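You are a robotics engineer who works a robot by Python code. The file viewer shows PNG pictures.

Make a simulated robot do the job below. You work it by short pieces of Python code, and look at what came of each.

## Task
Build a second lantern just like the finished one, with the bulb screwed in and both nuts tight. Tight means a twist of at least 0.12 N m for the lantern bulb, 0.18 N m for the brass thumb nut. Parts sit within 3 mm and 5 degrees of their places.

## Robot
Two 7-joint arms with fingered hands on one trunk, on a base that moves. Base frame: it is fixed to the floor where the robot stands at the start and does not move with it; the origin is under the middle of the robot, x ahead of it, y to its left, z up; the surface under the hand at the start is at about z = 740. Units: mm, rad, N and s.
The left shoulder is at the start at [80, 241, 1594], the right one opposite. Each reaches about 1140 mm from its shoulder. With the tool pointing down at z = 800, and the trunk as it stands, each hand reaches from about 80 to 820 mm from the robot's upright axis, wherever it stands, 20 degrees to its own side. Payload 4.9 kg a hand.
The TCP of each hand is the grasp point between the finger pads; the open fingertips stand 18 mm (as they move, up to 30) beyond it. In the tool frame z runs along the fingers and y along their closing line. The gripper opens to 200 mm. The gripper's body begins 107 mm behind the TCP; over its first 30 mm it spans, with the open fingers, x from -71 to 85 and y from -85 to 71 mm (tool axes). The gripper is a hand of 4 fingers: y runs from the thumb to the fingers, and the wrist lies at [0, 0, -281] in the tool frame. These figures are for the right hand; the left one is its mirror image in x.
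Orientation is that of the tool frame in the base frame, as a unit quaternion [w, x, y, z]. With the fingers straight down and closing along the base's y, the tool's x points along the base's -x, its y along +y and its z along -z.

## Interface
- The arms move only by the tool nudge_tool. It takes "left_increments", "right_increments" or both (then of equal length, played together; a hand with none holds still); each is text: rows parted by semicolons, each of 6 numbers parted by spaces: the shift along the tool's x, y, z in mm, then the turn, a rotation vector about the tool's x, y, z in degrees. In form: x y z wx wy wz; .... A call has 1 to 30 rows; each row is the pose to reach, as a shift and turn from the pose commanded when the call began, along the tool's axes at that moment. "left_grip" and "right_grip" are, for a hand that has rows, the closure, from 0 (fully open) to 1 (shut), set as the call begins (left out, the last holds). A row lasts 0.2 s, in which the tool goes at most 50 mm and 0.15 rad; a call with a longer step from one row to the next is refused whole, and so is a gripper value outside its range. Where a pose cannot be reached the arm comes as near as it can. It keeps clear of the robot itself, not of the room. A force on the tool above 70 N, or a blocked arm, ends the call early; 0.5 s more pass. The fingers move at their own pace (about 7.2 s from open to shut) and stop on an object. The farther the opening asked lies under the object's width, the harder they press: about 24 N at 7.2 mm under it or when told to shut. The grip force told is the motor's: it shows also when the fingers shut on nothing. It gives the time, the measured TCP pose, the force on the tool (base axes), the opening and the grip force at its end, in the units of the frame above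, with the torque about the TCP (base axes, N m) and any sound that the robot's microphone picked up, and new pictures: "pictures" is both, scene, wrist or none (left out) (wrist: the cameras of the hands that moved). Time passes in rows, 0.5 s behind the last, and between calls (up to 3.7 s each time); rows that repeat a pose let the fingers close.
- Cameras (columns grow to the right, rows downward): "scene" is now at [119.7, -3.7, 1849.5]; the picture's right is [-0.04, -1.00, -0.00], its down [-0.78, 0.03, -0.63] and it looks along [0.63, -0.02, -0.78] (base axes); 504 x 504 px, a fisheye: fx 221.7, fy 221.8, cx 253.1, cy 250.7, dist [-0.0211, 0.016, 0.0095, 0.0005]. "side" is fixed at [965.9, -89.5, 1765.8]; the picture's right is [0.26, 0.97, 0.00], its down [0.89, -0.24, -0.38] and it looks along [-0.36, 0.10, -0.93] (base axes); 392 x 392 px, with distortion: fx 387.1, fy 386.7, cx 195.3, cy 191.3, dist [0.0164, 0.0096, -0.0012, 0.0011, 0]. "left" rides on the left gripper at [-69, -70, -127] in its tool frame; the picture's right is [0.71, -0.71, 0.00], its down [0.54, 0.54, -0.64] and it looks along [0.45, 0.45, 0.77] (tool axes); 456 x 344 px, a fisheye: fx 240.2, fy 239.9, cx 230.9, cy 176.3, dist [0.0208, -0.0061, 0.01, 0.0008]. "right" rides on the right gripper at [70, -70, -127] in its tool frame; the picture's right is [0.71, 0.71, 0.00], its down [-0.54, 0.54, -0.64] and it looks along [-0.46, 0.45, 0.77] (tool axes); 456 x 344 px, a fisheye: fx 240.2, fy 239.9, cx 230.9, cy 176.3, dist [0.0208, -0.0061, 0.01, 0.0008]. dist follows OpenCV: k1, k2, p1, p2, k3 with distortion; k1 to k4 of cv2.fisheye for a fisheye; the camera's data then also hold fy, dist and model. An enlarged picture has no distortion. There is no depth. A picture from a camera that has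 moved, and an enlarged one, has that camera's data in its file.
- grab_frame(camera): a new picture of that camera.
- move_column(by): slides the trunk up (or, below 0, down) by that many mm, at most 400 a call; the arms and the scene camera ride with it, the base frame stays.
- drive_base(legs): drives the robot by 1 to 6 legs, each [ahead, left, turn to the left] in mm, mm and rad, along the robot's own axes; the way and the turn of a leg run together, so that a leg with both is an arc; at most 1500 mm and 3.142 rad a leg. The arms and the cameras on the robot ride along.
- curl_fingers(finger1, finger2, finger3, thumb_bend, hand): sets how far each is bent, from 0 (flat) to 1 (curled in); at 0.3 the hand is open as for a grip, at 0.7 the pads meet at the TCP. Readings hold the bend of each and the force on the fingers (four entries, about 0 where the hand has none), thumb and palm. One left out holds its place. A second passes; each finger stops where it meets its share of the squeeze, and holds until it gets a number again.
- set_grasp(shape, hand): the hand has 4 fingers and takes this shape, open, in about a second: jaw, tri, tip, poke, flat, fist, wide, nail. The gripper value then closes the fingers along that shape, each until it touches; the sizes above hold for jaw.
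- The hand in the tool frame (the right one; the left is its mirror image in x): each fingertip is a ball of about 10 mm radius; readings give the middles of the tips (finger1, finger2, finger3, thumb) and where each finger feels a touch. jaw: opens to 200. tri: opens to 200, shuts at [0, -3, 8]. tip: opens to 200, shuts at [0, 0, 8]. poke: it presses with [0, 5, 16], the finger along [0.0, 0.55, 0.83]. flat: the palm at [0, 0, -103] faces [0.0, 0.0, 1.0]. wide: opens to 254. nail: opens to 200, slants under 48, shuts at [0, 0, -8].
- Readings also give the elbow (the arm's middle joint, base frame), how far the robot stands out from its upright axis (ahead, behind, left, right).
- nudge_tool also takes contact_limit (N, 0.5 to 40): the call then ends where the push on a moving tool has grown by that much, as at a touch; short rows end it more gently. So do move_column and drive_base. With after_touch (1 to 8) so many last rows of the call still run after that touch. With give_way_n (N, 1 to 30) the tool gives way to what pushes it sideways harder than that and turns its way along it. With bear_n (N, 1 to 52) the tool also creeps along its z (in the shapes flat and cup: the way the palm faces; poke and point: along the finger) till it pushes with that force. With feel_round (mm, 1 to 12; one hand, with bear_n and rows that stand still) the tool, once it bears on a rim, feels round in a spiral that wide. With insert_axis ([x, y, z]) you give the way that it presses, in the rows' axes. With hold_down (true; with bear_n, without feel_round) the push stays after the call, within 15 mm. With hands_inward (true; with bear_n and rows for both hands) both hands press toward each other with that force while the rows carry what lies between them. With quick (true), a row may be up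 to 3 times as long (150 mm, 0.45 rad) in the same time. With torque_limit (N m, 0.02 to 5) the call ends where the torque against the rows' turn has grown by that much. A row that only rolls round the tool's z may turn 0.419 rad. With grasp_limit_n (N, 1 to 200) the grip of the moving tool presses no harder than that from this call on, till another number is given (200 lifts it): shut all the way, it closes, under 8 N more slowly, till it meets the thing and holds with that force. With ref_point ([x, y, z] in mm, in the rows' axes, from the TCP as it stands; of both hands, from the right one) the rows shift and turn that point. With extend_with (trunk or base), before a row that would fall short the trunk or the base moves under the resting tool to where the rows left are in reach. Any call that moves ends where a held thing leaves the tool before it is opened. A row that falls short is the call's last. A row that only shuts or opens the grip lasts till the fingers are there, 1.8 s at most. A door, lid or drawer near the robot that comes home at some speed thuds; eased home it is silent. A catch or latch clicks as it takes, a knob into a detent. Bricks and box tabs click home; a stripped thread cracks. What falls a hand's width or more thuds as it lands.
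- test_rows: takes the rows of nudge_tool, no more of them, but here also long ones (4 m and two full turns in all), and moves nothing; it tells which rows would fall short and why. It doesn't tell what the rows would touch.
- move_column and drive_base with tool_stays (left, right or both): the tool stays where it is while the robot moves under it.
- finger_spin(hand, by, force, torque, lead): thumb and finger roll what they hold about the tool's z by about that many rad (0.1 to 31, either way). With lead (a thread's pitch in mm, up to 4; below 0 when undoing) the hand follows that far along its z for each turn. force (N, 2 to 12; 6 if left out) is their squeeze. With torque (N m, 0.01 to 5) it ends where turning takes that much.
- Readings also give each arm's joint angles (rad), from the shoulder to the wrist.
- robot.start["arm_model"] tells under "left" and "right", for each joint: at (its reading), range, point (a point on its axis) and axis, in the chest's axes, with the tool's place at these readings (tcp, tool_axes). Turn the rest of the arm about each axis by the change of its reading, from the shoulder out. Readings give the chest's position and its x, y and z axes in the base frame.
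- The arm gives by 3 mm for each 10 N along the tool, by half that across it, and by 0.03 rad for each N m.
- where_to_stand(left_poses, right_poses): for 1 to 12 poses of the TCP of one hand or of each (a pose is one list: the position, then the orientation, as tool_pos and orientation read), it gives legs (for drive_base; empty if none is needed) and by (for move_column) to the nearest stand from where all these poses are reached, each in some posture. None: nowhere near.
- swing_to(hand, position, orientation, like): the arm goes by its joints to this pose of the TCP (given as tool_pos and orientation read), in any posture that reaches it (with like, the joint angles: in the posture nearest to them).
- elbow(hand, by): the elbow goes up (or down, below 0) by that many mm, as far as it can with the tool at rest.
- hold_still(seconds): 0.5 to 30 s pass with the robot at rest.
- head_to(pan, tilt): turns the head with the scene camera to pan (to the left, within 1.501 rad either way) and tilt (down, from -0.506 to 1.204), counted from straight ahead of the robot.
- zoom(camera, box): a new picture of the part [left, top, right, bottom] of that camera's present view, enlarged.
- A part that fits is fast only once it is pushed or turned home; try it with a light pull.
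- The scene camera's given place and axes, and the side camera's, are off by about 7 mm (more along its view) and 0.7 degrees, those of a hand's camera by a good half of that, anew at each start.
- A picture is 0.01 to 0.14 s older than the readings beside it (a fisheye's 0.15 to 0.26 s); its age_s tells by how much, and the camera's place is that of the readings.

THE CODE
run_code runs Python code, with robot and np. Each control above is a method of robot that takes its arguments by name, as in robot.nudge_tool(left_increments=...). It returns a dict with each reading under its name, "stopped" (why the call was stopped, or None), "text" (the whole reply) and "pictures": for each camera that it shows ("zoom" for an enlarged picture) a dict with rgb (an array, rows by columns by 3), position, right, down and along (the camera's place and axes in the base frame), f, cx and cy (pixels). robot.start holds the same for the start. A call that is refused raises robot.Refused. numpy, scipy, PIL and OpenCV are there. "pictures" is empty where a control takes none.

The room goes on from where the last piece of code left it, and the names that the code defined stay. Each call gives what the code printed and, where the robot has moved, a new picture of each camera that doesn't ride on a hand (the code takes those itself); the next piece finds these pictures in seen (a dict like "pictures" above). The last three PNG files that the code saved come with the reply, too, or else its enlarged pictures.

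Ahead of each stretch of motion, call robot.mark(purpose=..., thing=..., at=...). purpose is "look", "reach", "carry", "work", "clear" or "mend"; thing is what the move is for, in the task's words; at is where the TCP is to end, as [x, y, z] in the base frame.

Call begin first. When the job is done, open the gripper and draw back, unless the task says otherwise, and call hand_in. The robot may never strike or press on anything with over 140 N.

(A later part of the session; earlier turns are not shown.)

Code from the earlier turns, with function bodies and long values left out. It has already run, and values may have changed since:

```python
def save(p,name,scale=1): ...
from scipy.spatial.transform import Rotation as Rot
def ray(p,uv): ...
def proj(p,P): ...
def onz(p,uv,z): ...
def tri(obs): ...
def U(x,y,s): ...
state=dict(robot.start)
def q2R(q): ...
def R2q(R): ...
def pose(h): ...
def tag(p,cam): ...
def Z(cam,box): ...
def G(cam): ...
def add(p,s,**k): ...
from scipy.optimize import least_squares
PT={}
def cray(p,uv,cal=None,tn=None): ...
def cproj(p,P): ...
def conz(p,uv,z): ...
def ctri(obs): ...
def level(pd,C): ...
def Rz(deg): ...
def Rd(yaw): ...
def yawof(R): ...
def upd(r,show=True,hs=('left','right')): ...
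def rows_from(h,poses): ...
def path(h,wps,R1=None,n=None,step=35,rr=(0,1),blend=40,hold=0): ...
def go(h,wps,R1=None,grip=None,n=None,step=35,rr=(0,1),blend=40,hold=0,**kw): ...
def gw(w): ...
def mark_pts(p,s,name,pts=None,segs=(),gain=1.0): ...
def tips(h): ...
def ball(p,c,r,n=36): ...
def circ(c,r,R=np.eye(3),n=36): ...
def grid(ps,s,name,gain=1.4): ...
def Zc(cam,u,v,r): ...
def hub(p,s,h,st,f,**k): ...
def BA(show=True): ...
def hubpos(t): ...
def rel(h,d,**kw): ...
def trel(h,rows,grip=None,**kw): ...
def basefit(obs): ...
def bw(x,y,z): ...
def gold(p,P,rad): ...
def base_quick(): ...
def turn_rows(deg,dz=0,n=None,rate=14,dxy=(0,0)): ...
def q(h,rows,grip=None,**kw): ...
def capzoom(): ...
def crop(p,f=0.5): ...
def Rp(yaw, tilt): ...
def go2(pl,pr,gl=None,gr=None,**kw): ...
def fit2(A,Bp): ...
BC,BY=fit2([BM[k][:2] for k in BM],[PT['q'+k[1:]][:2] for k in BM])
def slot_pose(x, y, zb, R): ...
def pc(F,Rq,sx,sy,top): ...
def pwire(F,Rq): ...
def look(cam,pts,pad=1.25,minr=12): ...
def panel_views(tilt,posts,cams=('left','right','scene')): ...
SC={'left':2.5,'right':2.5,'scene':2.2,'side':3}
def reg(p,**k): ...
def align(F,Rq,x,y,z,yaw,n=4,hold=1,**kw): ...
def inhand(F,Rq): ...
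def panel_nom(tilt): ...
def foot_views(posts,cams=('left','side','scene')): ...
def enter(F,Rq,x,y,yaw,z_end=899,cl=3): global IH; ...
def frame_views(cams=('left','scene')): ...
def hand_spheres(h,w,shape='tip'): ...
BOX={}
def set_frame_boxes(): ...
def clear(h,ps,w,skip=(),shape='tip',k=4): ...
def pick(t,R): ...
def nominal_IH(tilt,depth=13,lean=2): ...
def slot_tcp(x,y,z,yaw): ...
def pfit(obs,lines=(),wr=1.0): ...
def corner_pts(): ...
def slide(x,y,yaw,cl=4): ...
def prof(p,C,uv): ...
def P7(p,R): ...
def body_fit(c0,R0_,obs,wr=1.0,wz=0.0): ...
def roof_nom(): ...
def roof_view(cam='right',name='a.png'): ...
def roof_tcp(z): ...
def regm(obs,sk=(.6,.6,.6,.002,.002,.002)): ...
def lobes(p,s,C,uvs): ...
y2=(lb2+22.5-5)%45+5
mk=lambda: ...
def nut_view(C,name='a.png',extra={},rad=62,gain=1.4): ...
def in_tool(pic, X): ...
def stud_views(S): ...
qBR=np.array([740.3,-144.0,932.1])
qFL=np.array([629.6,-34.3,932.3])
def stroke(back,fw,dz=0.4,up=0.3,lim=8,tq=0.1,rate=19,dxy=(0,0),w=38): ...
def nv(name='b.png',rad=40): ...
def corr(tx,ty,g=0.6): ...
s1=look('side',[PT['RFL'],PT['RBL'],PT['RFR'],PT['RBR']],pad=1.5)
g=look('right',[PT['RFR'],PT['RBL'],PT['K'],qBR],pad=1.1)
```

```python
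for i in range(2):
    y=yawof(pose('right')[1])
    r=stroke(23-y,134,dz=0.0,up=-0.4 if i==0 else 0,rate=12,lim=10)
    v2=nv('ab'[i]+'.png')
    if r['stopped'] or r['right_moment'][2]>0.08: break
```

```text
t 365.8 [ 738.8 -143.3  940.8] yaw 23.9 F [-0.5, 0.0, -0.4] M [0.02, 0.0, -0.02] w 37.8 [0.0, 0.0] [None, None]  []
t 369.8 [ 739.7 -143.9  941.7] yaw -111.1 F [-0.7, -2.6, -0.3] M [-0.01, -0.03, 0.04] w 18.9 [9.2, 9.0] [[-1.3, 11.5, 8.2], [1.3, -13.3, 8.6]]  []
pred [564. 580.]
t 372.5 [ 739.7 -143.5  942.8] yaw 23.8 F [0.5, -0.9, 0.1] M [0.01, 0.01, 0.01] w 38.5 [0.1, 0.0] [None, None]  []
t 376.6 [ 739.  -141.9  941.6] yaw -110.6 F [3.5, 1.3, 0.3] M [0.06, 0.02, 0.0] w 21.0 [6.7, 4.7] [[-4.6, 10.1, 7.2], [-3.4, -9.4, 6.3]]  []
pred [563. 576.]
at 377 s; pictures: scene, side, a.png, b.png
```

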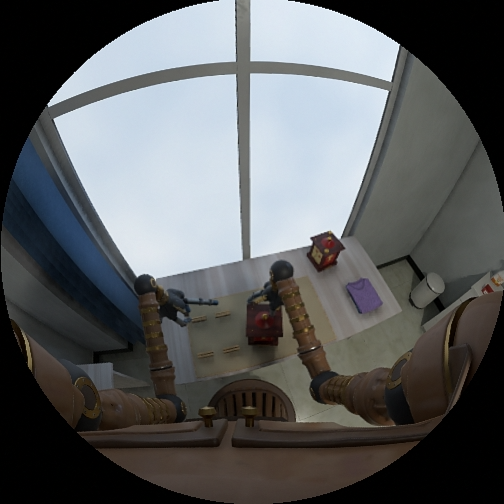

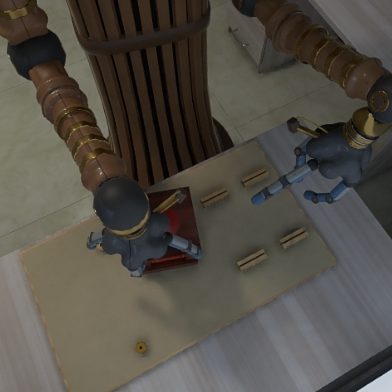

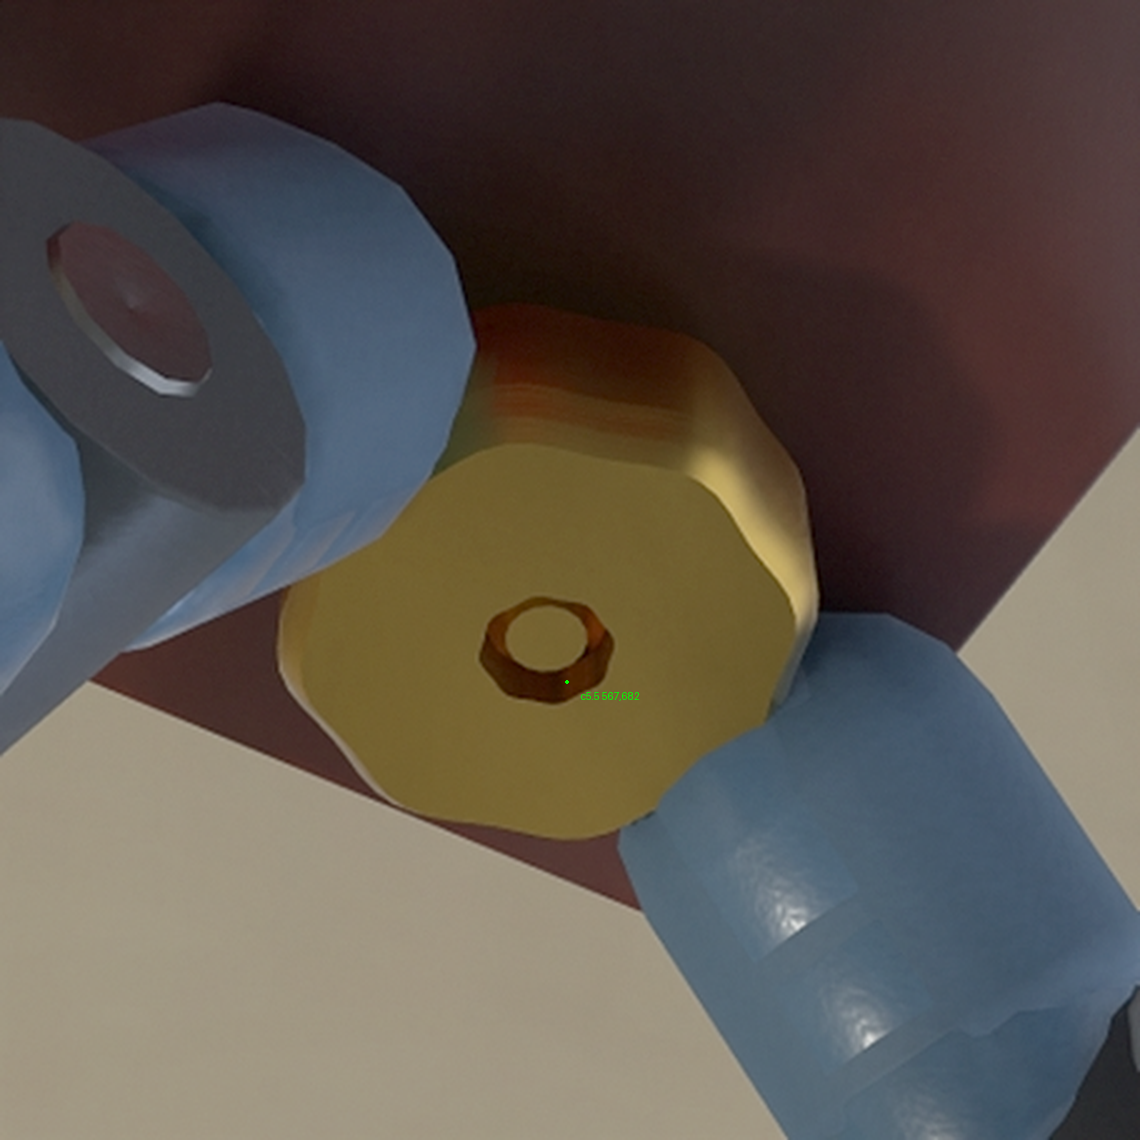

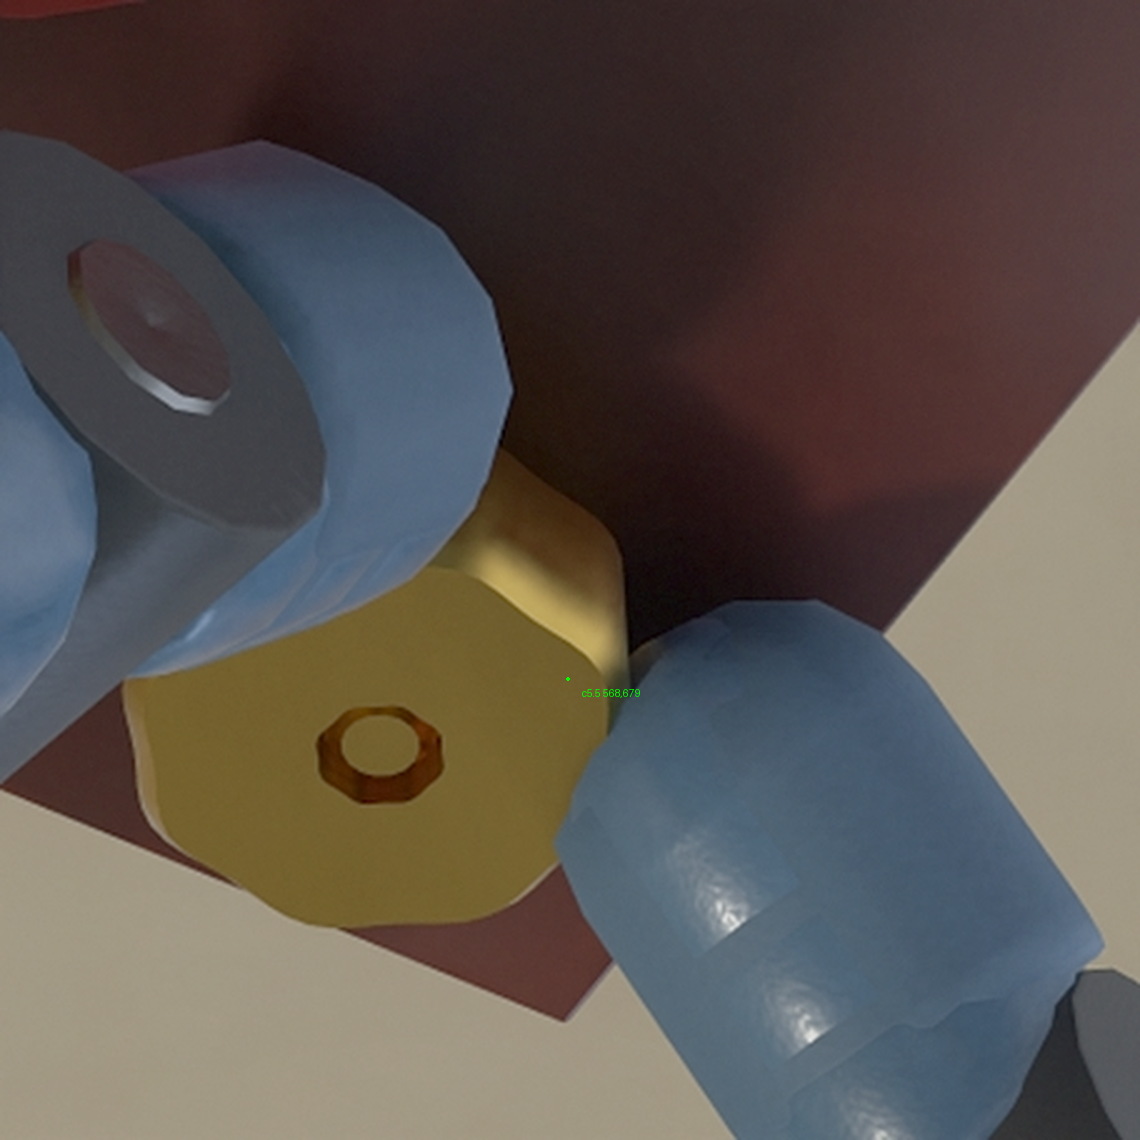

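```python
print(state['text'])
print({k:v for k,v in PT.items()})
pts={k:PT[k] for k in ['RFL','RBL','RFR','RBR','K']}|{'qFL':qFL}
s1=look('side',[PT['RFL'],PT['RBL'],PT['RFR'],PT['RBR']],pad=1.5); mark_pts(s1,3,'a.png',pts,gain=1.5)
s2=look('scene',[PT['RFL'],PT['RBL'],PT['RFR'],PT['RBR'],bw(-75,75,0),bw(-75,-75,0)],pad=1.3); mark_pts(s2,2.2,'b.png',pts,gain=1.5)
mark_pts(G('left'),2.5,'c.png',pts,gain=1.3)
```

```text
time_s: 376.6
left_tool_pos: [701.9, 239.9, 972.6]
left_orientation: [0.119, 0.632, 0.759, -0.104]
left_force: [-0.4, -0.5, -0.6]
left_moment: [0.0, -0.03, -0.01]
left_width: 22.6
left_finger_force: 0.1
left_shape: tip
left_bend: [0.0, 0.66, 0.0, 0.66]
left_finger forces: [0.0, 0.1, 0.1, 0.0, 0.0, 0.0]
left_fingertips: [[-145.8, -0.3, -13.2], [0.0, 21.2, 8.3], [146.3, 0.0, -13.3], [0.7, -21.1, 7.7]]
left_joint angles: [0.38, -0.079, -0.162, 1.984, 0.323, -1.906, 0.068]
left_elbow: [292.3, 236.2, 1145.3]
right_tool_pos: [739.0, -141.9, 941.6]
right_orientation: [0.001, 0.822, 0.569, -0.002]
right_force: [3.5, 1.3, 0.3]
right_moment: [0.06, 0.02, 0.0]
right_width: 21.0
right_finger_force: 10.5
right_shape: tip
right_bend: [0.26, 0.68, 0.26, 0.66]
right_finger forces: [0.1, 6.7, 0.1, 0.1, 4.7, 0.1]
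right_fingertips: [[116.0, 0.3, 6.8], [-1.9, 16.6, 6.7], [-115.4, 0.7, 5.8], [-0.1, -15.6, 5.8]]
right_touch: [-, [-4.6, 10.1, 7.2], -, [-3.4, -9.4, 6.3]]
right_joint angles: [0.747, 0.056, -1.002, 1.824, 0.045, -1.852, 0.627]
right_elbow: [340.9, -247.7, 1150.0]
right joints allow a turn about the tool's z of: [2.269, -4.887]
trunk travel left (down, up): [-612.0, 228.0]
robot x, y, heading: [203.6, 0.0, 0.0]
stands out: [608.0, 300.0, 394.0, 351.0]
chest position: [208.8, 1.6, 1595.3]
chest axes: [[1.0, -0.0001, -0.003], [0.0001, 1.0, -0.0003], [0.003, 0.0003, 1.0]]
head pan, tilt: [-0.035, 0.883]
{'A1': array([612.73,  21.34, 876.54]), 'A2': array([592.26, 119.14, 876.75]), 'B1': array([585.66, 148.58, 876.66]), 'B2': array([564.96, 246.41, 876.65]), 'C1': array([808.07,  63.54, 876.7 ]), 'D1': array([781.3 , 190.76, 876.72]), 'D2': array([760.34, 288.18, 876.63]), 'bulb': array([ 649.5 , -257.64,  828.86]), 'cBL': array([741.1 ,   1.49, 778.25]), 'cBR': array([ 772.39, -142.4 ,  778.22]), 'cFL': array([597.43, -29.13, 778.55]), 'cFR': array([ 628.4 , -172.88,  779.03]), 'hBL': array([ 824.55, -214.07,  754.64]), 'hBR': array([ 862.28, -317.2 ,  754.64]), 'hFL': array([ 721.11, -251.56,  754.62]), 'hFR': array([ 758.58, -354.94,  754.62]), 'knob': array([ 791.52, -284.48,  801.78]), 'nut1': array([ 922.56, -150.  ,  761.85]), 'nut2': array([ 925.07, -215.45,  761.87]), 'pBL': array([726.64, -20.8 , 917.44]), 'pFR': array([ 642.35, -151.61,  917.51]), 'sBR': array([ 749.95, -128.37,  932.69]), 'sFL': array([619.11, -43.89, 932.65]), 'sock': array([684.74, -86.3 , 800.45]), 'bulb2': array([685.28, -88.93, 863.78]), 'qBL': array([739.93, -33.89, 917.36]), 'qBR': array([ 740.33, -144.01,  932.13]), 'qFL': array([629.62, -34.32, 932.31]), 'qFR': array([ 630.35, -144.4 ,  917.26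]), 'C2': array([788.15, 160.32, 877.69]), 'FL_mm': array([620.86, -43.44, 910.3 ]), 'FL_mp': array([620.78, -25.44, 910.3 ]), 'FL_pm': array([638.85, -43.36, 910.3 ]), 'FL_pp': array([638.78, -25.36, 910.3 ]), 'BR_mm': array([ 731.34, -152.95,  910.3 ]), 'BR_mp': array([ 731.26, -134.95,  910.3 ]), 'BR_pm': array([ 749.34, -152.87,  910.3 ]), 'BR_pp': array([ 749.26, -134.87,  910.3 ]), 'FR_mm': array([ 621.34, -153.44,  910.3 ]), 'FR_mp': array([ 621.26, -135.44,  910.3 ]), 'FR_pm': array([ 639.34, -153.36,  910.3 ]), 'FR_pp': array([ 639.26, -135.36,  910.3 ]), 'BL_mm': array([730.85, -42.95, 910.3 ]), 'BL_mp': array([730.77, -24.95, 910.3 ]), 'BL_pm': array([748.85, -42.87, 910.3 ]), 'BL_pp': array([748.77, -24.87, 910.3 ]), 'holder': array([ 649.85, -257.52,  762.08]), 'RFR': array([ 606.42, -168.67,  918.3 ]), 'RFL': array([605.58,  -8.67, 918.3 ]), 'RBR': array([ 766.42, -167.82,  918.3 ]), 'RBL': array([765.57,  -7.82, 918.3 ]), 'K': array([686.  , -88.25, 965.46])}
at 377 s; pictures: a.png, b.png, c.png
```

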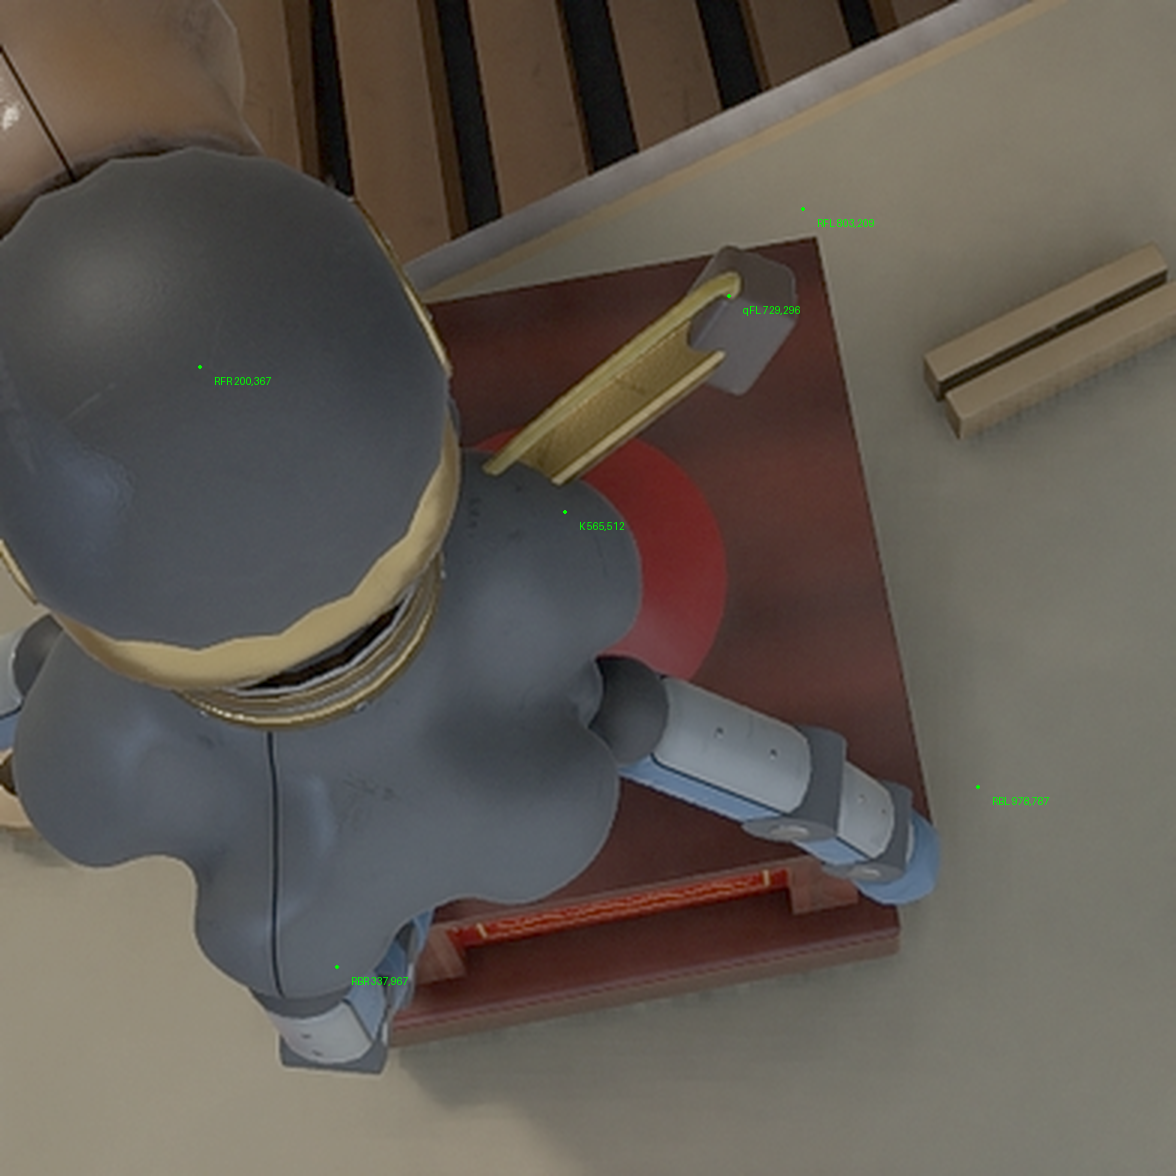

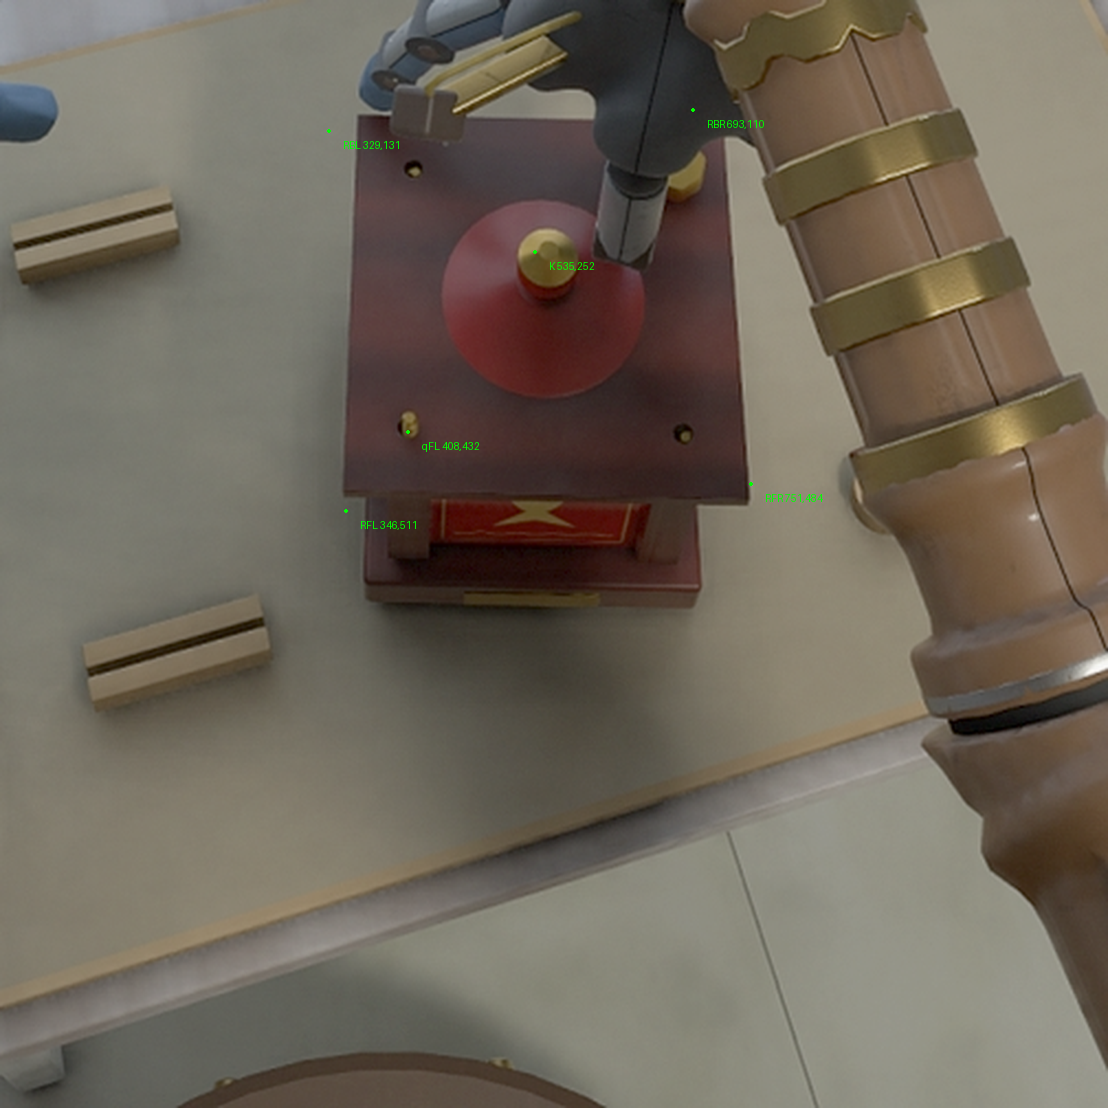

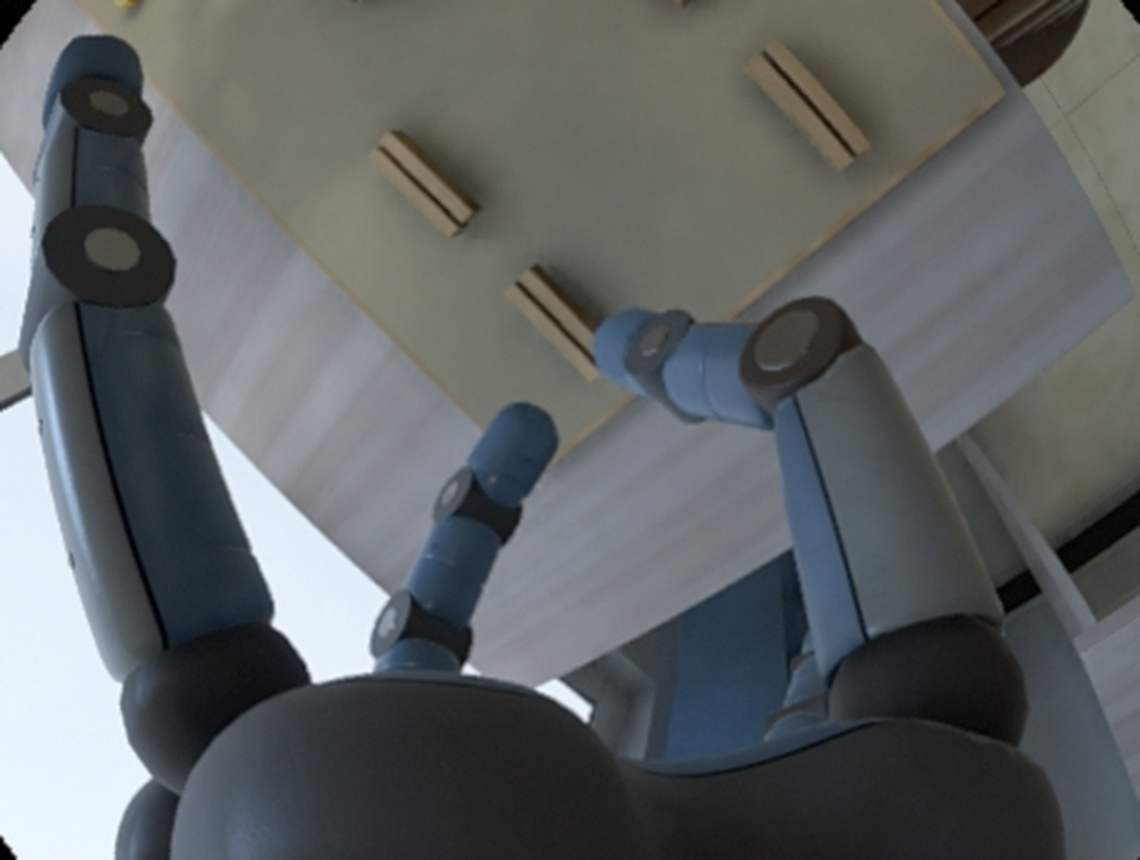

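```python
print(BOX)
obs={'RFL':(344,492),'RFR':(749,499),'RBL':(358,115),'K':(549,246),'qFL':(409,415)}
def fit_l(obsl):
    names=[n for _,n,_ in obsl]
    def T(x,P): return np.array([*(np.array(BC0)+x[:2]+Rz(x[2])[:2,:2]@(P[:2]-BC0)),P[2]])
    f=lambda x: np.concatenate([cproj(pic,T(x,PT0[n]))-U(*uv,SC[pic['cam']]) for pic,n,uv in obsl])
    s=least_squares(f,np.zeros(3)); print(s.x,np.abs(s.fun).max()); return s.x,{n:T(s.x,PT0[n]) for n in PT0}
BC0=np.array(BC).copy(); BY0=BY; PT0={k:PT[k].copy() for k in ['RFL','RFR','RBL','RBR','K','qFL','qBR','qBL','qFR']}
x,P=fit_l([(s2,n,uv) for n,uv in obs.items()]+[(s1,'RFL',(816,237))]); print(P)
```

```text
{'postsFL': (array([629.82, -34.4 , 845.  ]), np.float64(0.2530877135597792), [9, 9, 65.5]), 'pinsFL': (array([629.82, -34.4 , 921.3 ]), np.float64(0.2530877135597792), [3, 3, np.float64(11.003330904721167)]), 'postsBR': (array([ 740.3 , -143.91,  845.  ]), np.float64(0.2530877135597792), [9, 9, 65.5]), 'pinsBR': (array([ 740.3 , -143.91,  921.21]), np.float64(0.2530877135597792), [3, 3, np.float64(10.912681973264569)]), 'postpFR': (array([ 630.3, -144.4,  845. ]), np.float64(0.2530877135597792), [9, 9, 65.5]), 'pinpFR': (array([ 630.3 , -144.4 ,  913.78]), np.float64(0.2530877135597792), [3, 3, np.float64(3.481389163836809)]), 'postpBL': (array([739.81, -33.91, 845.  ]), np.float64(0.2530877135597792), [9, 9, 65.5]), 'pinpBL': (array([739.81, -33.91, 913.83]), np.float64(0.2530877135597792), [3, 3, np.float64(3.5288104908632363)]), 'base': (array([685.06, -89.16, 763.  ]), np.float64(0.2530877135597792), [75, 75, 17]), 'bulb': (array([685.06, -89.16, 822.  ]), np.float64(0.2530877135597792), [17, 17, 42]), 'standA': (array([602.5 ,  70.24, 756.65]), 12, [14, 40, 10]), 'standB': (array([575.31, 197.5 , 756.65]), 12, [14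, 40, 10]), 'standC': (array([797.67, 112.45, 756.7 ]), 12, [14, 40, 10]), 'standD': (array([770.82, 239.47, 756.68]), 12, [14, 40, 10]), 'mat': (array([750.,   0., 700.]), 12, [400, 900, 47]), 'roof': (array([685.06, -89.16, 914.  ]), np.float64(0.2530877135597792), [80, 80, 4.3]), 'knob': (array([685.06, -89.16, 942.  ]), np.float64(45.25308771355978), [12, 12, 24]), 'back': (array([740.06, -88.91, 845.  ]), np.float64(0.2530877135597792), [2, 50, 65]), 'rightp': (array([ 685.3 , -144.16,  845.  ]), np.float64(0.2530877135597792), [50, 2, 65]), 'leftp': (array([684.81, -34.16, 845.  ]), np.float64(0.2530877135597792), [50, 2, 65]), 'front': (array([630.06, -89.4 , 845.  ]), np.float64(0.2530877135597792), [2, 50, 65]), 'nut2': (array([ 925.07, -215.45,  754.87]), 0, [12, 12, 7])}
[ 1.08 -5.58 -4.89] 1.3062286427411607
{'RFL': array([613.81,  -7.77, 918.3 ]), 'RFR': array([ 601.01, -167.25,  918.3 ]), 'RBL': array([773.29, -20.56, 918.3 ]), 'RBR': array([ 760.5 , -180.05,  918.3 ]), 'K': array([687.15, -93.91, 965.46]), 'qFL': array([635.58, -35.38, 932.31]), 'qBR': array([ 736.53, -154.1 ,  932.13]), 'qBL': array([745.52, -44.35, 917.36]), 'qFR': array([ 626.92, -145.11,  917.26])}
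at 377 s; pictures: none, as the robot has not moved
```

```python
BOX0={k:(v[0].copy(),v[1],list(v[2])) for k,v in BOX.items()}
def set_l(x,P):
    global BC,BY,qFL,qBR
    BC=BC0+x[:2]; BY=BY0+x[2]; PT.update(P); qFL=PT['qFL']; qBR=PT['qBR']
    for k,(c,y,hs) in BOX0.items():
        if k.startswith('stand') or k in('mat','nut2'): continue
        BOX[k]=(np.array([*(BC+Rz(x[2])[:2,:2]@(c[:2]-BC0)),c[2]]),y+x[2],hs)
set_l(x,P); print(BC,BY)
p,R=pose('right')
N2=PT['nut2']
wps=[p+[0,0,60],np.array([N2[0],N2[1],1000]),np.array([N2[0],N2[1],787])]
ps=path('right',wps,Rd(y2),n=28,rr=(0.08,0.85),blend=45,hold=2)
for a,b in zip([(p,R)]+ps[:-1],ps): print(b[0].round(1),round(yawof(b[1]),1),np.linalg.norm(Rot.from_matrix(a[1].T@b[1]).as_rotvec()).round(3))
clear('right',ps[2:],46,k=6)
print(robot.test_rows(right_increments=rows_from('right',ps))['text'])
```

```text
[686.14 -94.73] -4.636009068683577
[ 739.  -141.9  943.3] -110.6 0.0
[ 739.  -141.9  948. ] -110.6 0.0
[ 739.  -141.9  955.7] -110.6 0.0
[ 739.  -141.9  966.1] -110.6 0.0
[ 739.8 -142.2  978.8] -109.9 0.012
[ 746.6 -144.9  991.5] -104.3 0.098
[ 760.5 -150.4  999. ] -98.0 0.11
[ 777.6 -157.2 1001.2] -91.0 0.121
[ 796.3 -164.5 1001.1] -83.6 0.131
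[ 816.  -172.3 1000.9] -75.6 0.139
[ 836.7 -180.5 1000.8] -67.3 0.145
[ 858.  -188.9 1000.6] -58.7 0.15
[ 879.8 -197.5 1000.4] -50.0 0.153
[ 901.5 -206.1  997.3] -41.1 0.154
[ 918.6 -212.9  983.3] -32.3 0.154
[ 924.8 -215.3  961.1] -23.5 0.153
[ 925.1 -215.5  938.2] -14.9 0.15
[ 925.1 -215.5  916. ] -6.6 0.145
[ 925.1 -215.5  894.7] 1.3 0.139
[ 925.1 -215.5  874.7] 8.8 0.131
[ 925.1 -215.5  856.1] 15.8 0.121
[ 925.1 -215.5  839.2] 16.8 0.018
[ 925.1 -215.5  824.3] 16.8 0.0
[ 925.1 -215.5  811.5] 16.8 0.0
[ 925.1 -215.5  801.1] 16.8 0.0
[ 925.1 -215.5  793.4] 16.8 0.0
[ 925.1 -215.5  788.7] 16.8 0.0
[ 925.1 -215.5  787. ] 16.8 0.0
[ 925.1 -215.5  787. ] 16.8 0.0
[ 925.1 -215.5  787. ] 16.8 0.0
[('knob', (-0.1, 0)), ('nut2', (15.5, 25)), ('roof', (18.2, 15)), ('mat', (21.5, 27)), ('pinsBR', (23.5, 0)), ('rightp', (31.9, 0))]
every row is in reach
right fingertips at the last pose, as now bent (base frame): [[814.0, -250.0, 782.0], [922.0, -200.0, 781.0], [1036.0, -183.0, 782.0], [930.0, -232.0, 782.0]]
at 377 s; pictures: scene, side
```

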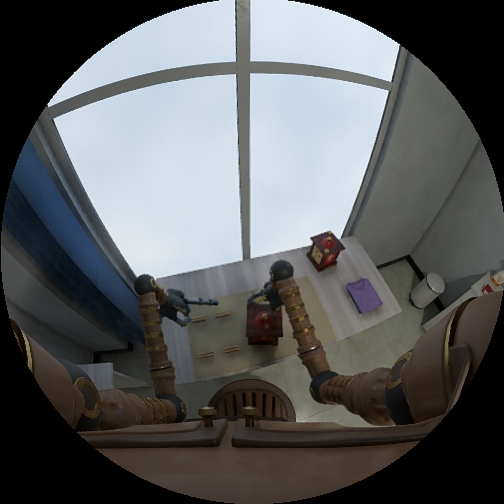

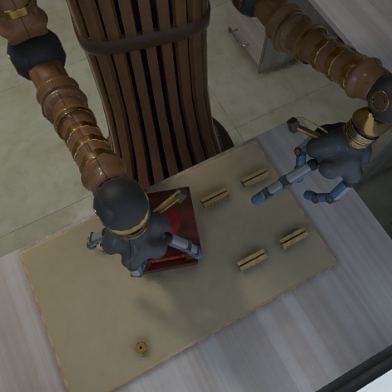

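```python
robot.mark(purpose='clear',thing='brass thumb nut',at=list(p+[0,0,14]))
r=q('right',[[0,0,0],[0,0,-4],[0,0,-14]],grip=gw(24))
p,R=pose('right')
wps=[p+[3,-8,46],np.array([N2[0],N2[1],1000]),np.array([N2[0],N2[1],787])]
ps=path('right',wps,Rd(y2),n=28,rr=(0.05,0.88),blend=45,hold=2)
clear('right',ps[1:],40,k=4)
robot.mark(purpose='reach',thing='brass thumb nut',at=[N2[0],N2[1],768])
r=upd(robot.nudge_tool(right_increments=rows_from('right',ps),right_grip=gw(46)),hs=('right',))
p,R=pose('right')
v2=nut_view(N2,name='b.png',rad=50,extra={'n':N2})
```

```text
t 377.7 [ 737.6 -143.2  955.8] yaw -110.6 F [0.3, 0.3, 0.1] M [0.0, -0.01, 0.0] w 24.1 [0.0, 0.1] [None, None]  []
[('knob', (4.4, 0)), ('nut2', (13.4, 26)), ('roof', (13.8, 16)), ('mat', (21.5, 28))]
t 384.7 stopped: None
right [ 926.7 -214.8  786.1] yaw 16.91 z [   -2.     -0.3 -1000. ] F [-0.1, -0.5, 0.1] M [0.02, -0.02, -0.01] w 46.3 gf 0.1 [0.0, 0.0, 0.0, 0.0, 0.0, 0.1]
  left_mean force : [0.09, -0.04, 0.25]
  right_mean force : [-0.15, 0.16, -0.14]
  right joints allow a turn about the tool's z of : [4.712, -1.571]
pred [562. 591.]
at 385 s; pictures: scene, side, b.png
```

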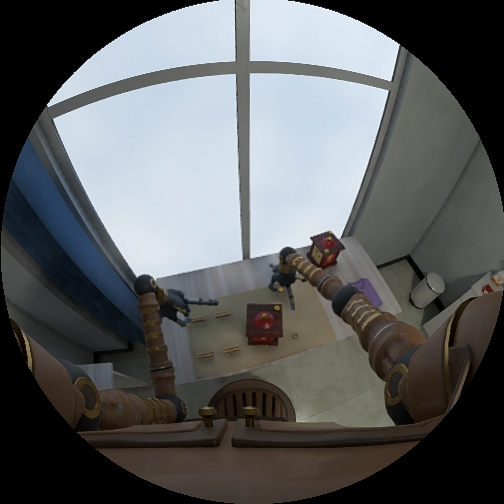

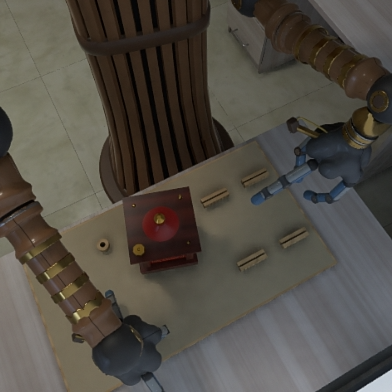

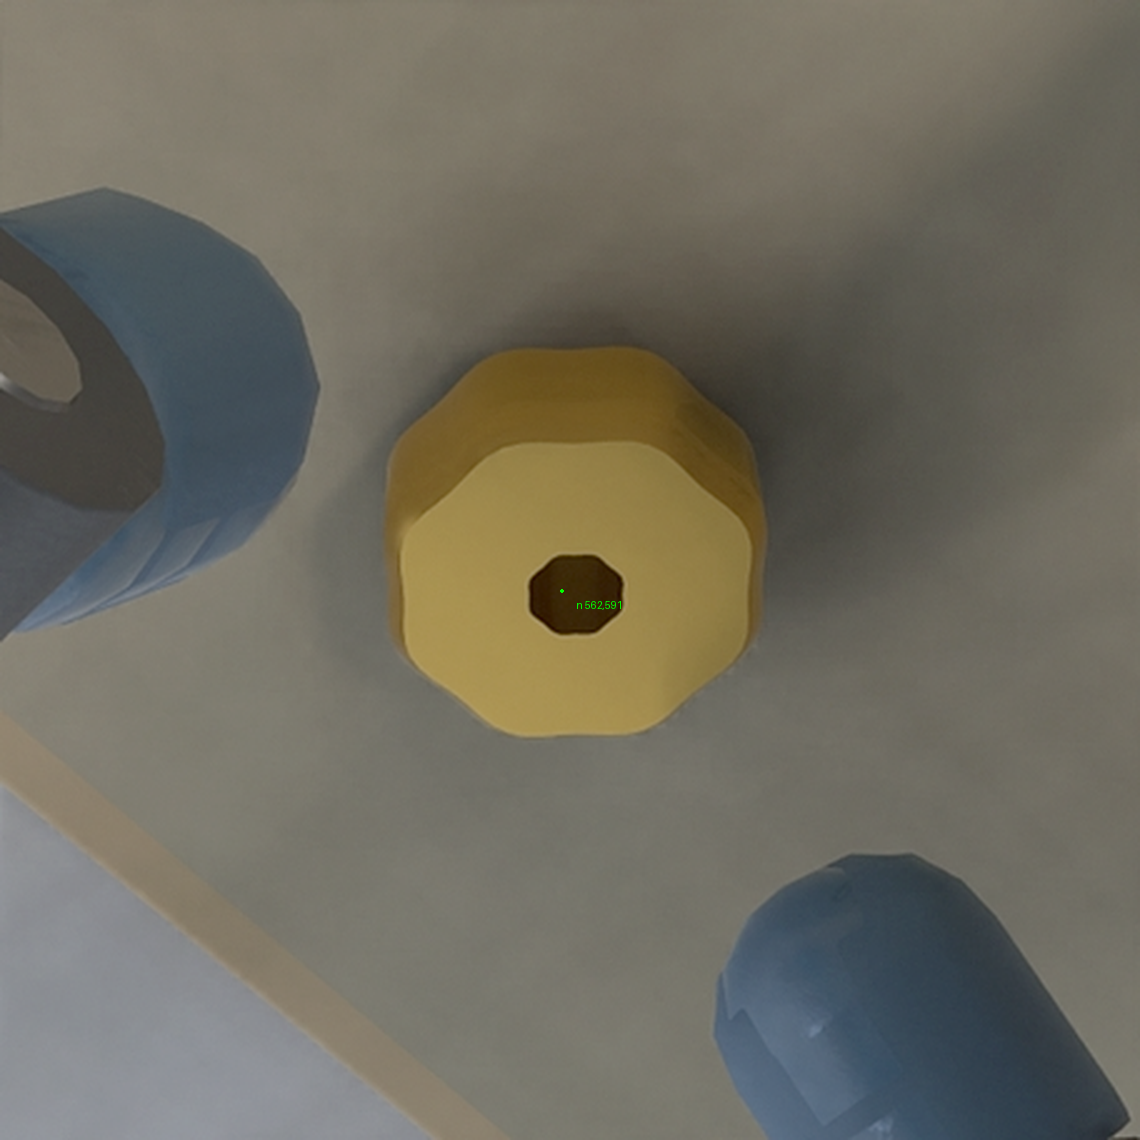

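```python
N=conz(v2,U(576.5,594,2.5),761.9); d=R.T@(N-p); print(N,d)
dz=p[2]-769.2
rows=[[d[0]*min(1,k/2),d[1]*min(1,k/2),dz*f] for k,f in enumerate([.2,.45,.7,.88,1,1],1)]
r=q('right',rows,contact_limit=3,grip=gw(40))
p,R=pose('right'); v2=nv('b.png')
pts={k:PT[k] for k in ['RFL','RBL','RFR','RBR','K','qFL','qBR']}
s1=look('side',[PT['RFL'],PT['RBL'],PT['RFR'],PT['RBR']],pad=1.3); mark_pts(s1,3,'a.png',pts,gain=1.5)
s2=look('scene',[PT['RFL'],PT['RBL'],PT['RFR'],PT['RBR']],pad=1.3); mark_pts(s2,2.2,'c.png',pts,gain=1.5)
```

```text
[ 924.29 -214.74  761.9 ] [ 2.24  0.75 24.2 ]
t 386.2 [ 924.3 -214.4  769.3] yaw 16.9 F [-0.4, 0.0, -0.1] M [0.0, -0.03, 0.0] w 38.9 [0.1, 0.0] [None, None]  []
pred [561. 576.]
at 386 s; pictures: scene, side, b.png, a.png, c.png
```

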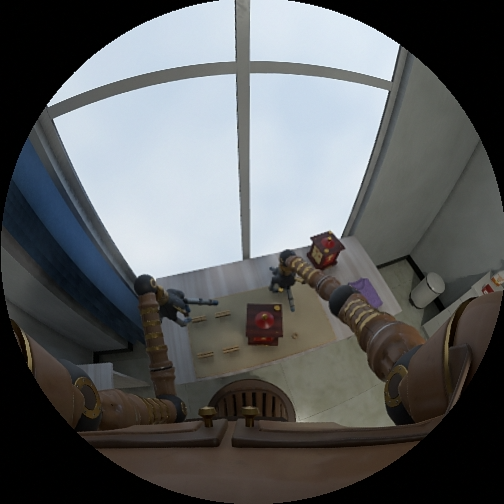

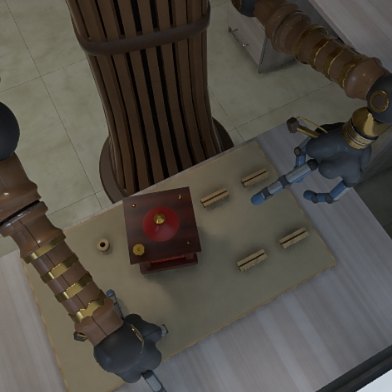

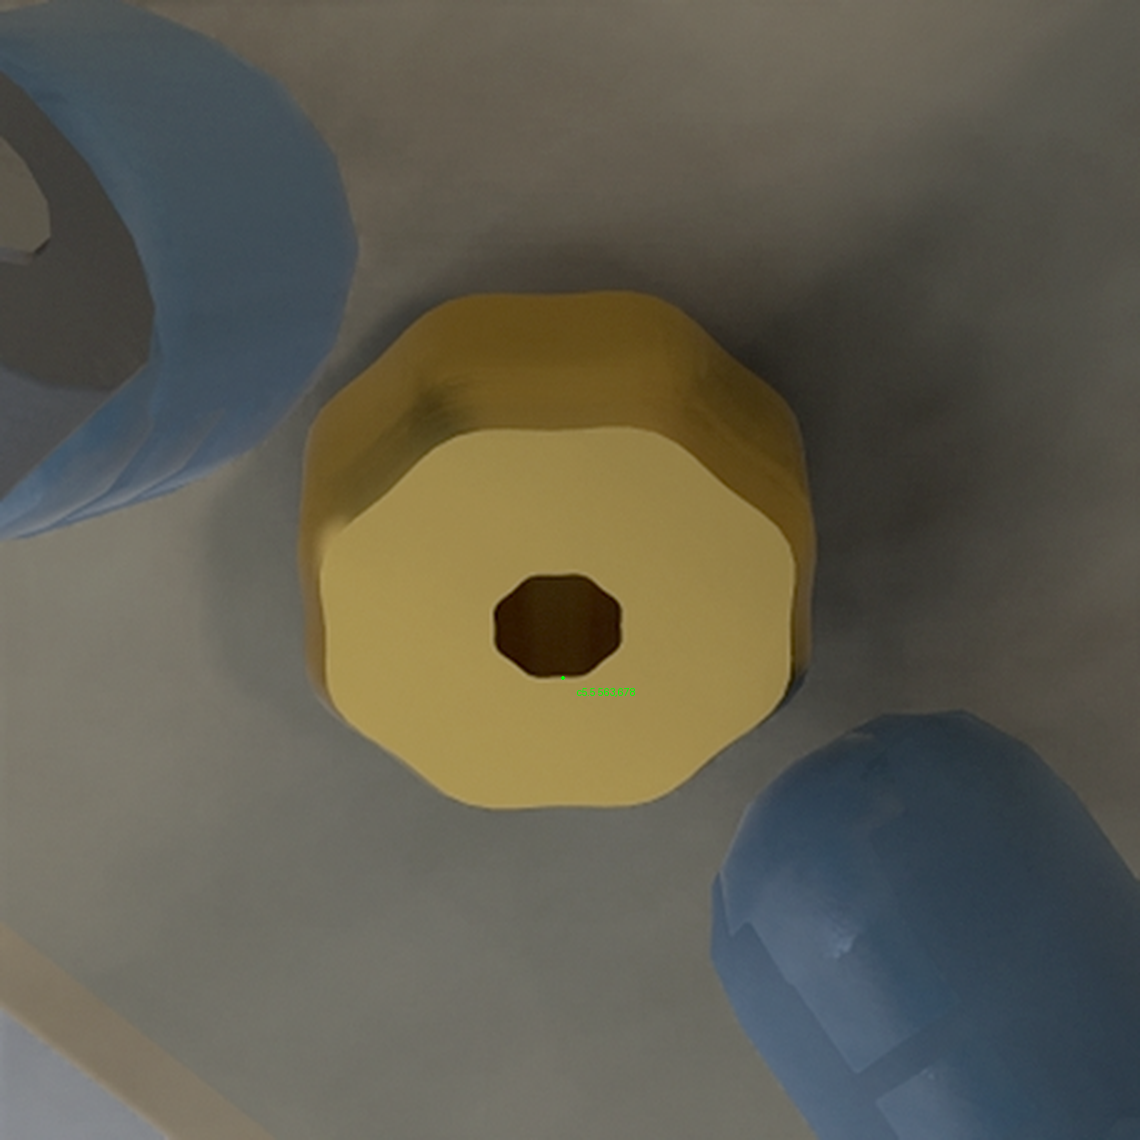

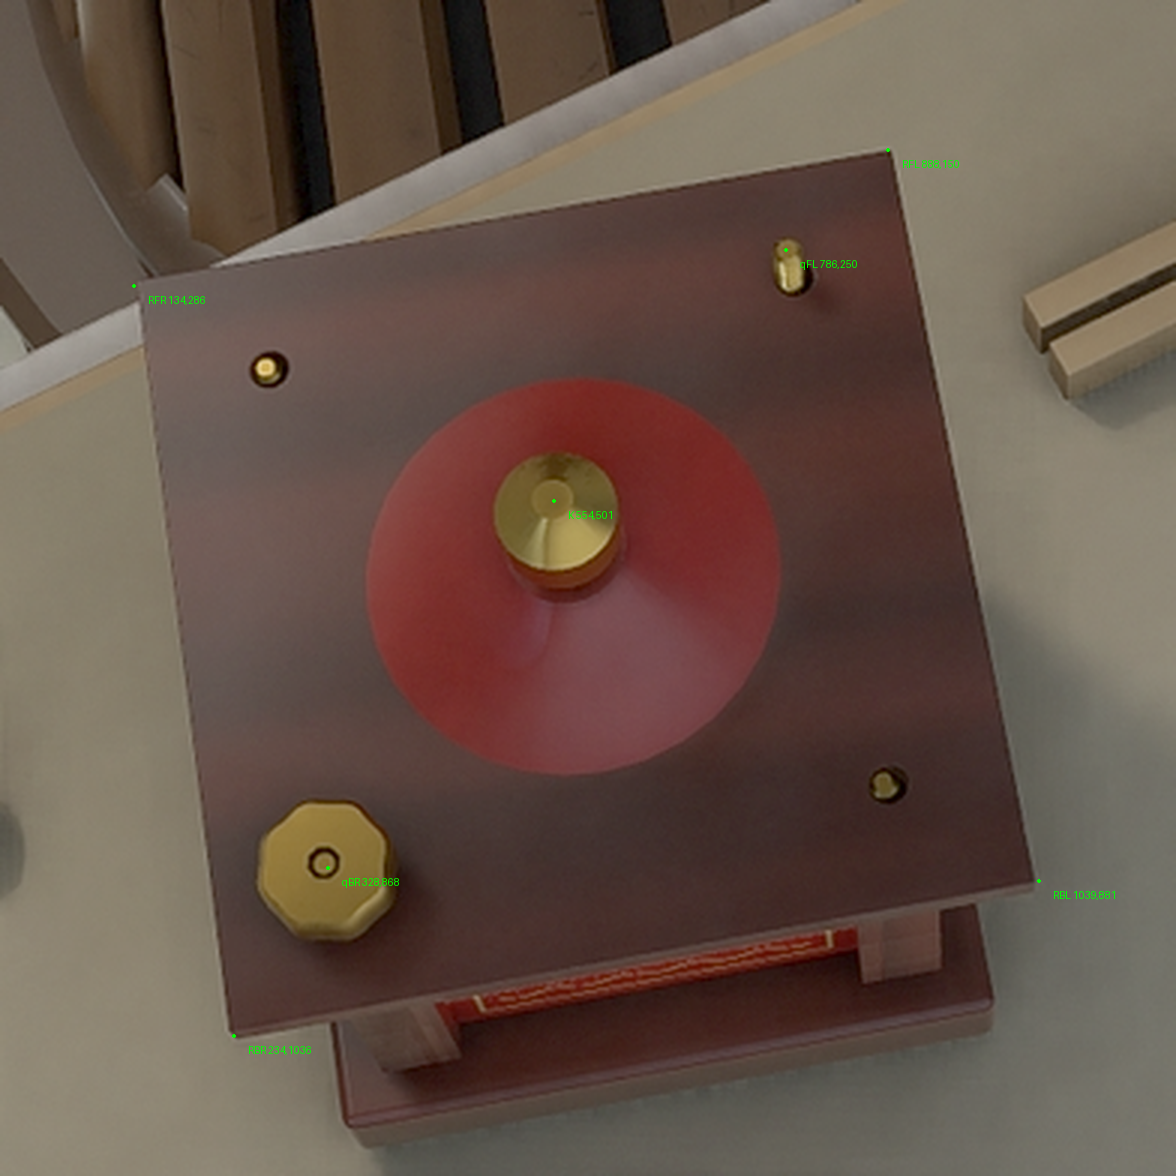

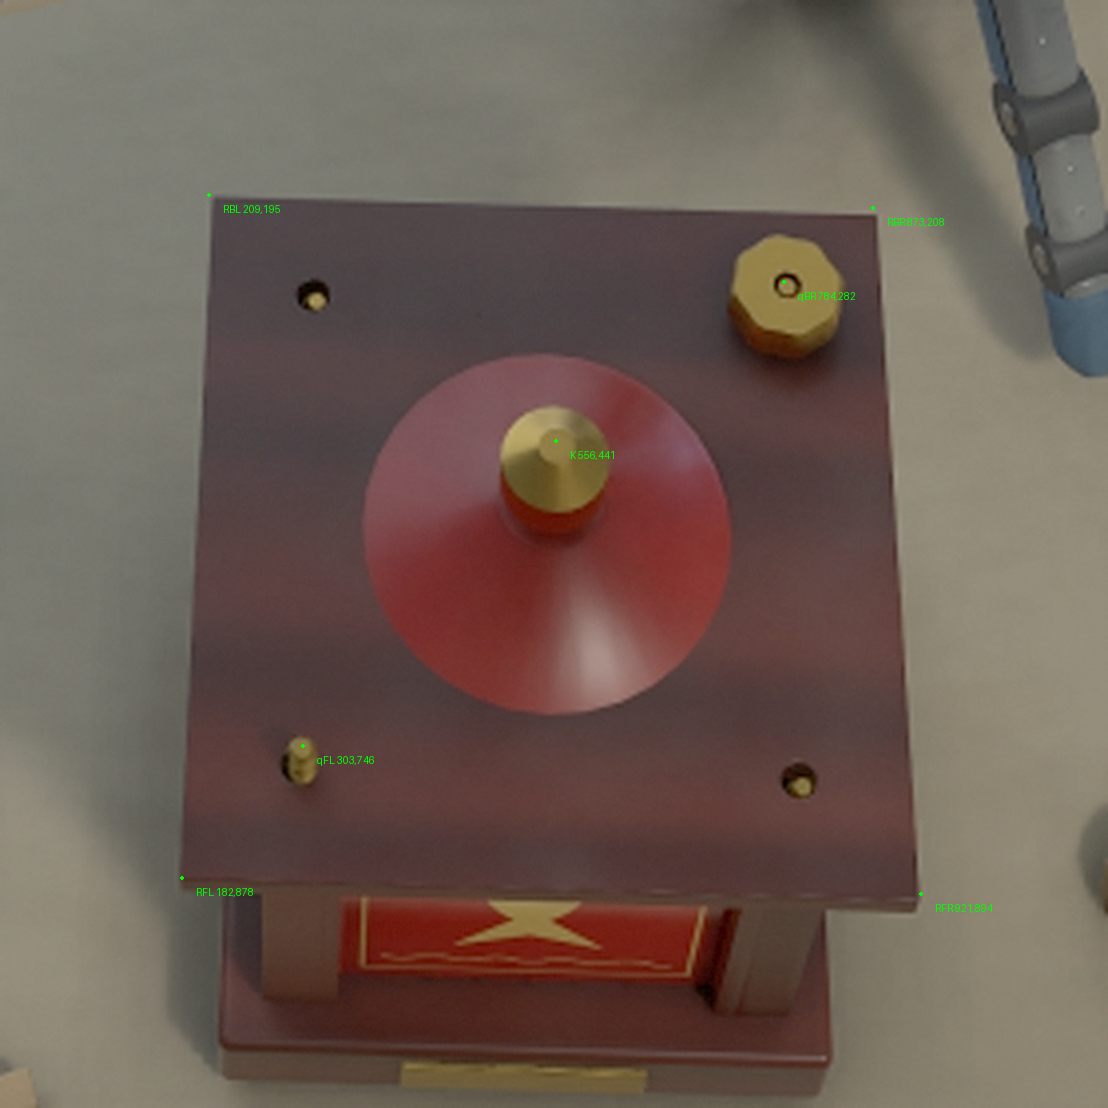

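```python
qFL,e1=ctri([(s1,U(788,249,3)),(s2,U(301,746,2.2))]); qBR,e2=ctri([(s1,U(324,863,3)),(s2,U(787,286,2.2))]); print(qFL,e1,qBR,e2)
PT['qFL']=qFL; PT['qBR']=qBR
N=conz(v2,U(558,626,2.5),761.9); print(R.T@(N-p))
r=q('right',[[0.5,-0.6,1.0]]*5,grip=1,grasp_limit_n=6)
print(r['right_fingertips'])
robot.mark(purpose='carry',thing='brass thumb nut',at=[qFL[0],qFL[1],945])
r=q('right',[[0,0,-2],[0,0,-6],[0,0,-13],[0,0,-22]])
print(r['right_fingertips']); v2=nv('b.png')
```

```text
[635.57 -34.87 932.69] [0.04, 0.04] [ 735.47 -154.6   932.39] [0.06, 0.06]
[ 1.06 -1.43  7.4 ]
t 387.6 [ 924.5 -214.5  769.1] yaw 16.9 F [0.5, 0.2, -0.6] M [-0.02, 0.01, -0.01] w 21.3 [5.4, 5.4] [[0.7, 13.1, 7.6], [-1.5, -13.6, 7.5]]  []
[[136.3, -0.2, -5.2], [0.3, 19.6, 8.5], [-133.9, -0.8, -2.5], [0.0, -20.9, 7.9]]
t 388.9 [ 922.7 -216.8  791.2] yaw 16.9 F [-0.4, 0.9, 0.0] M [0.01, 0.04, 0.03] w 19.6 [5.9, 5.9] [[0.2, 12.3, 9.3], [-2.0, -14.8, 7.5]]  []
[[116.8, -0.4, 6.1], [-0.5, 19.9, 9.2], [-127.8, 0.2, 2.1], [0.0, -20.9, 7.9]]
pred [569. 585.]
at 389 s; pictures: scene, side, b.png
```

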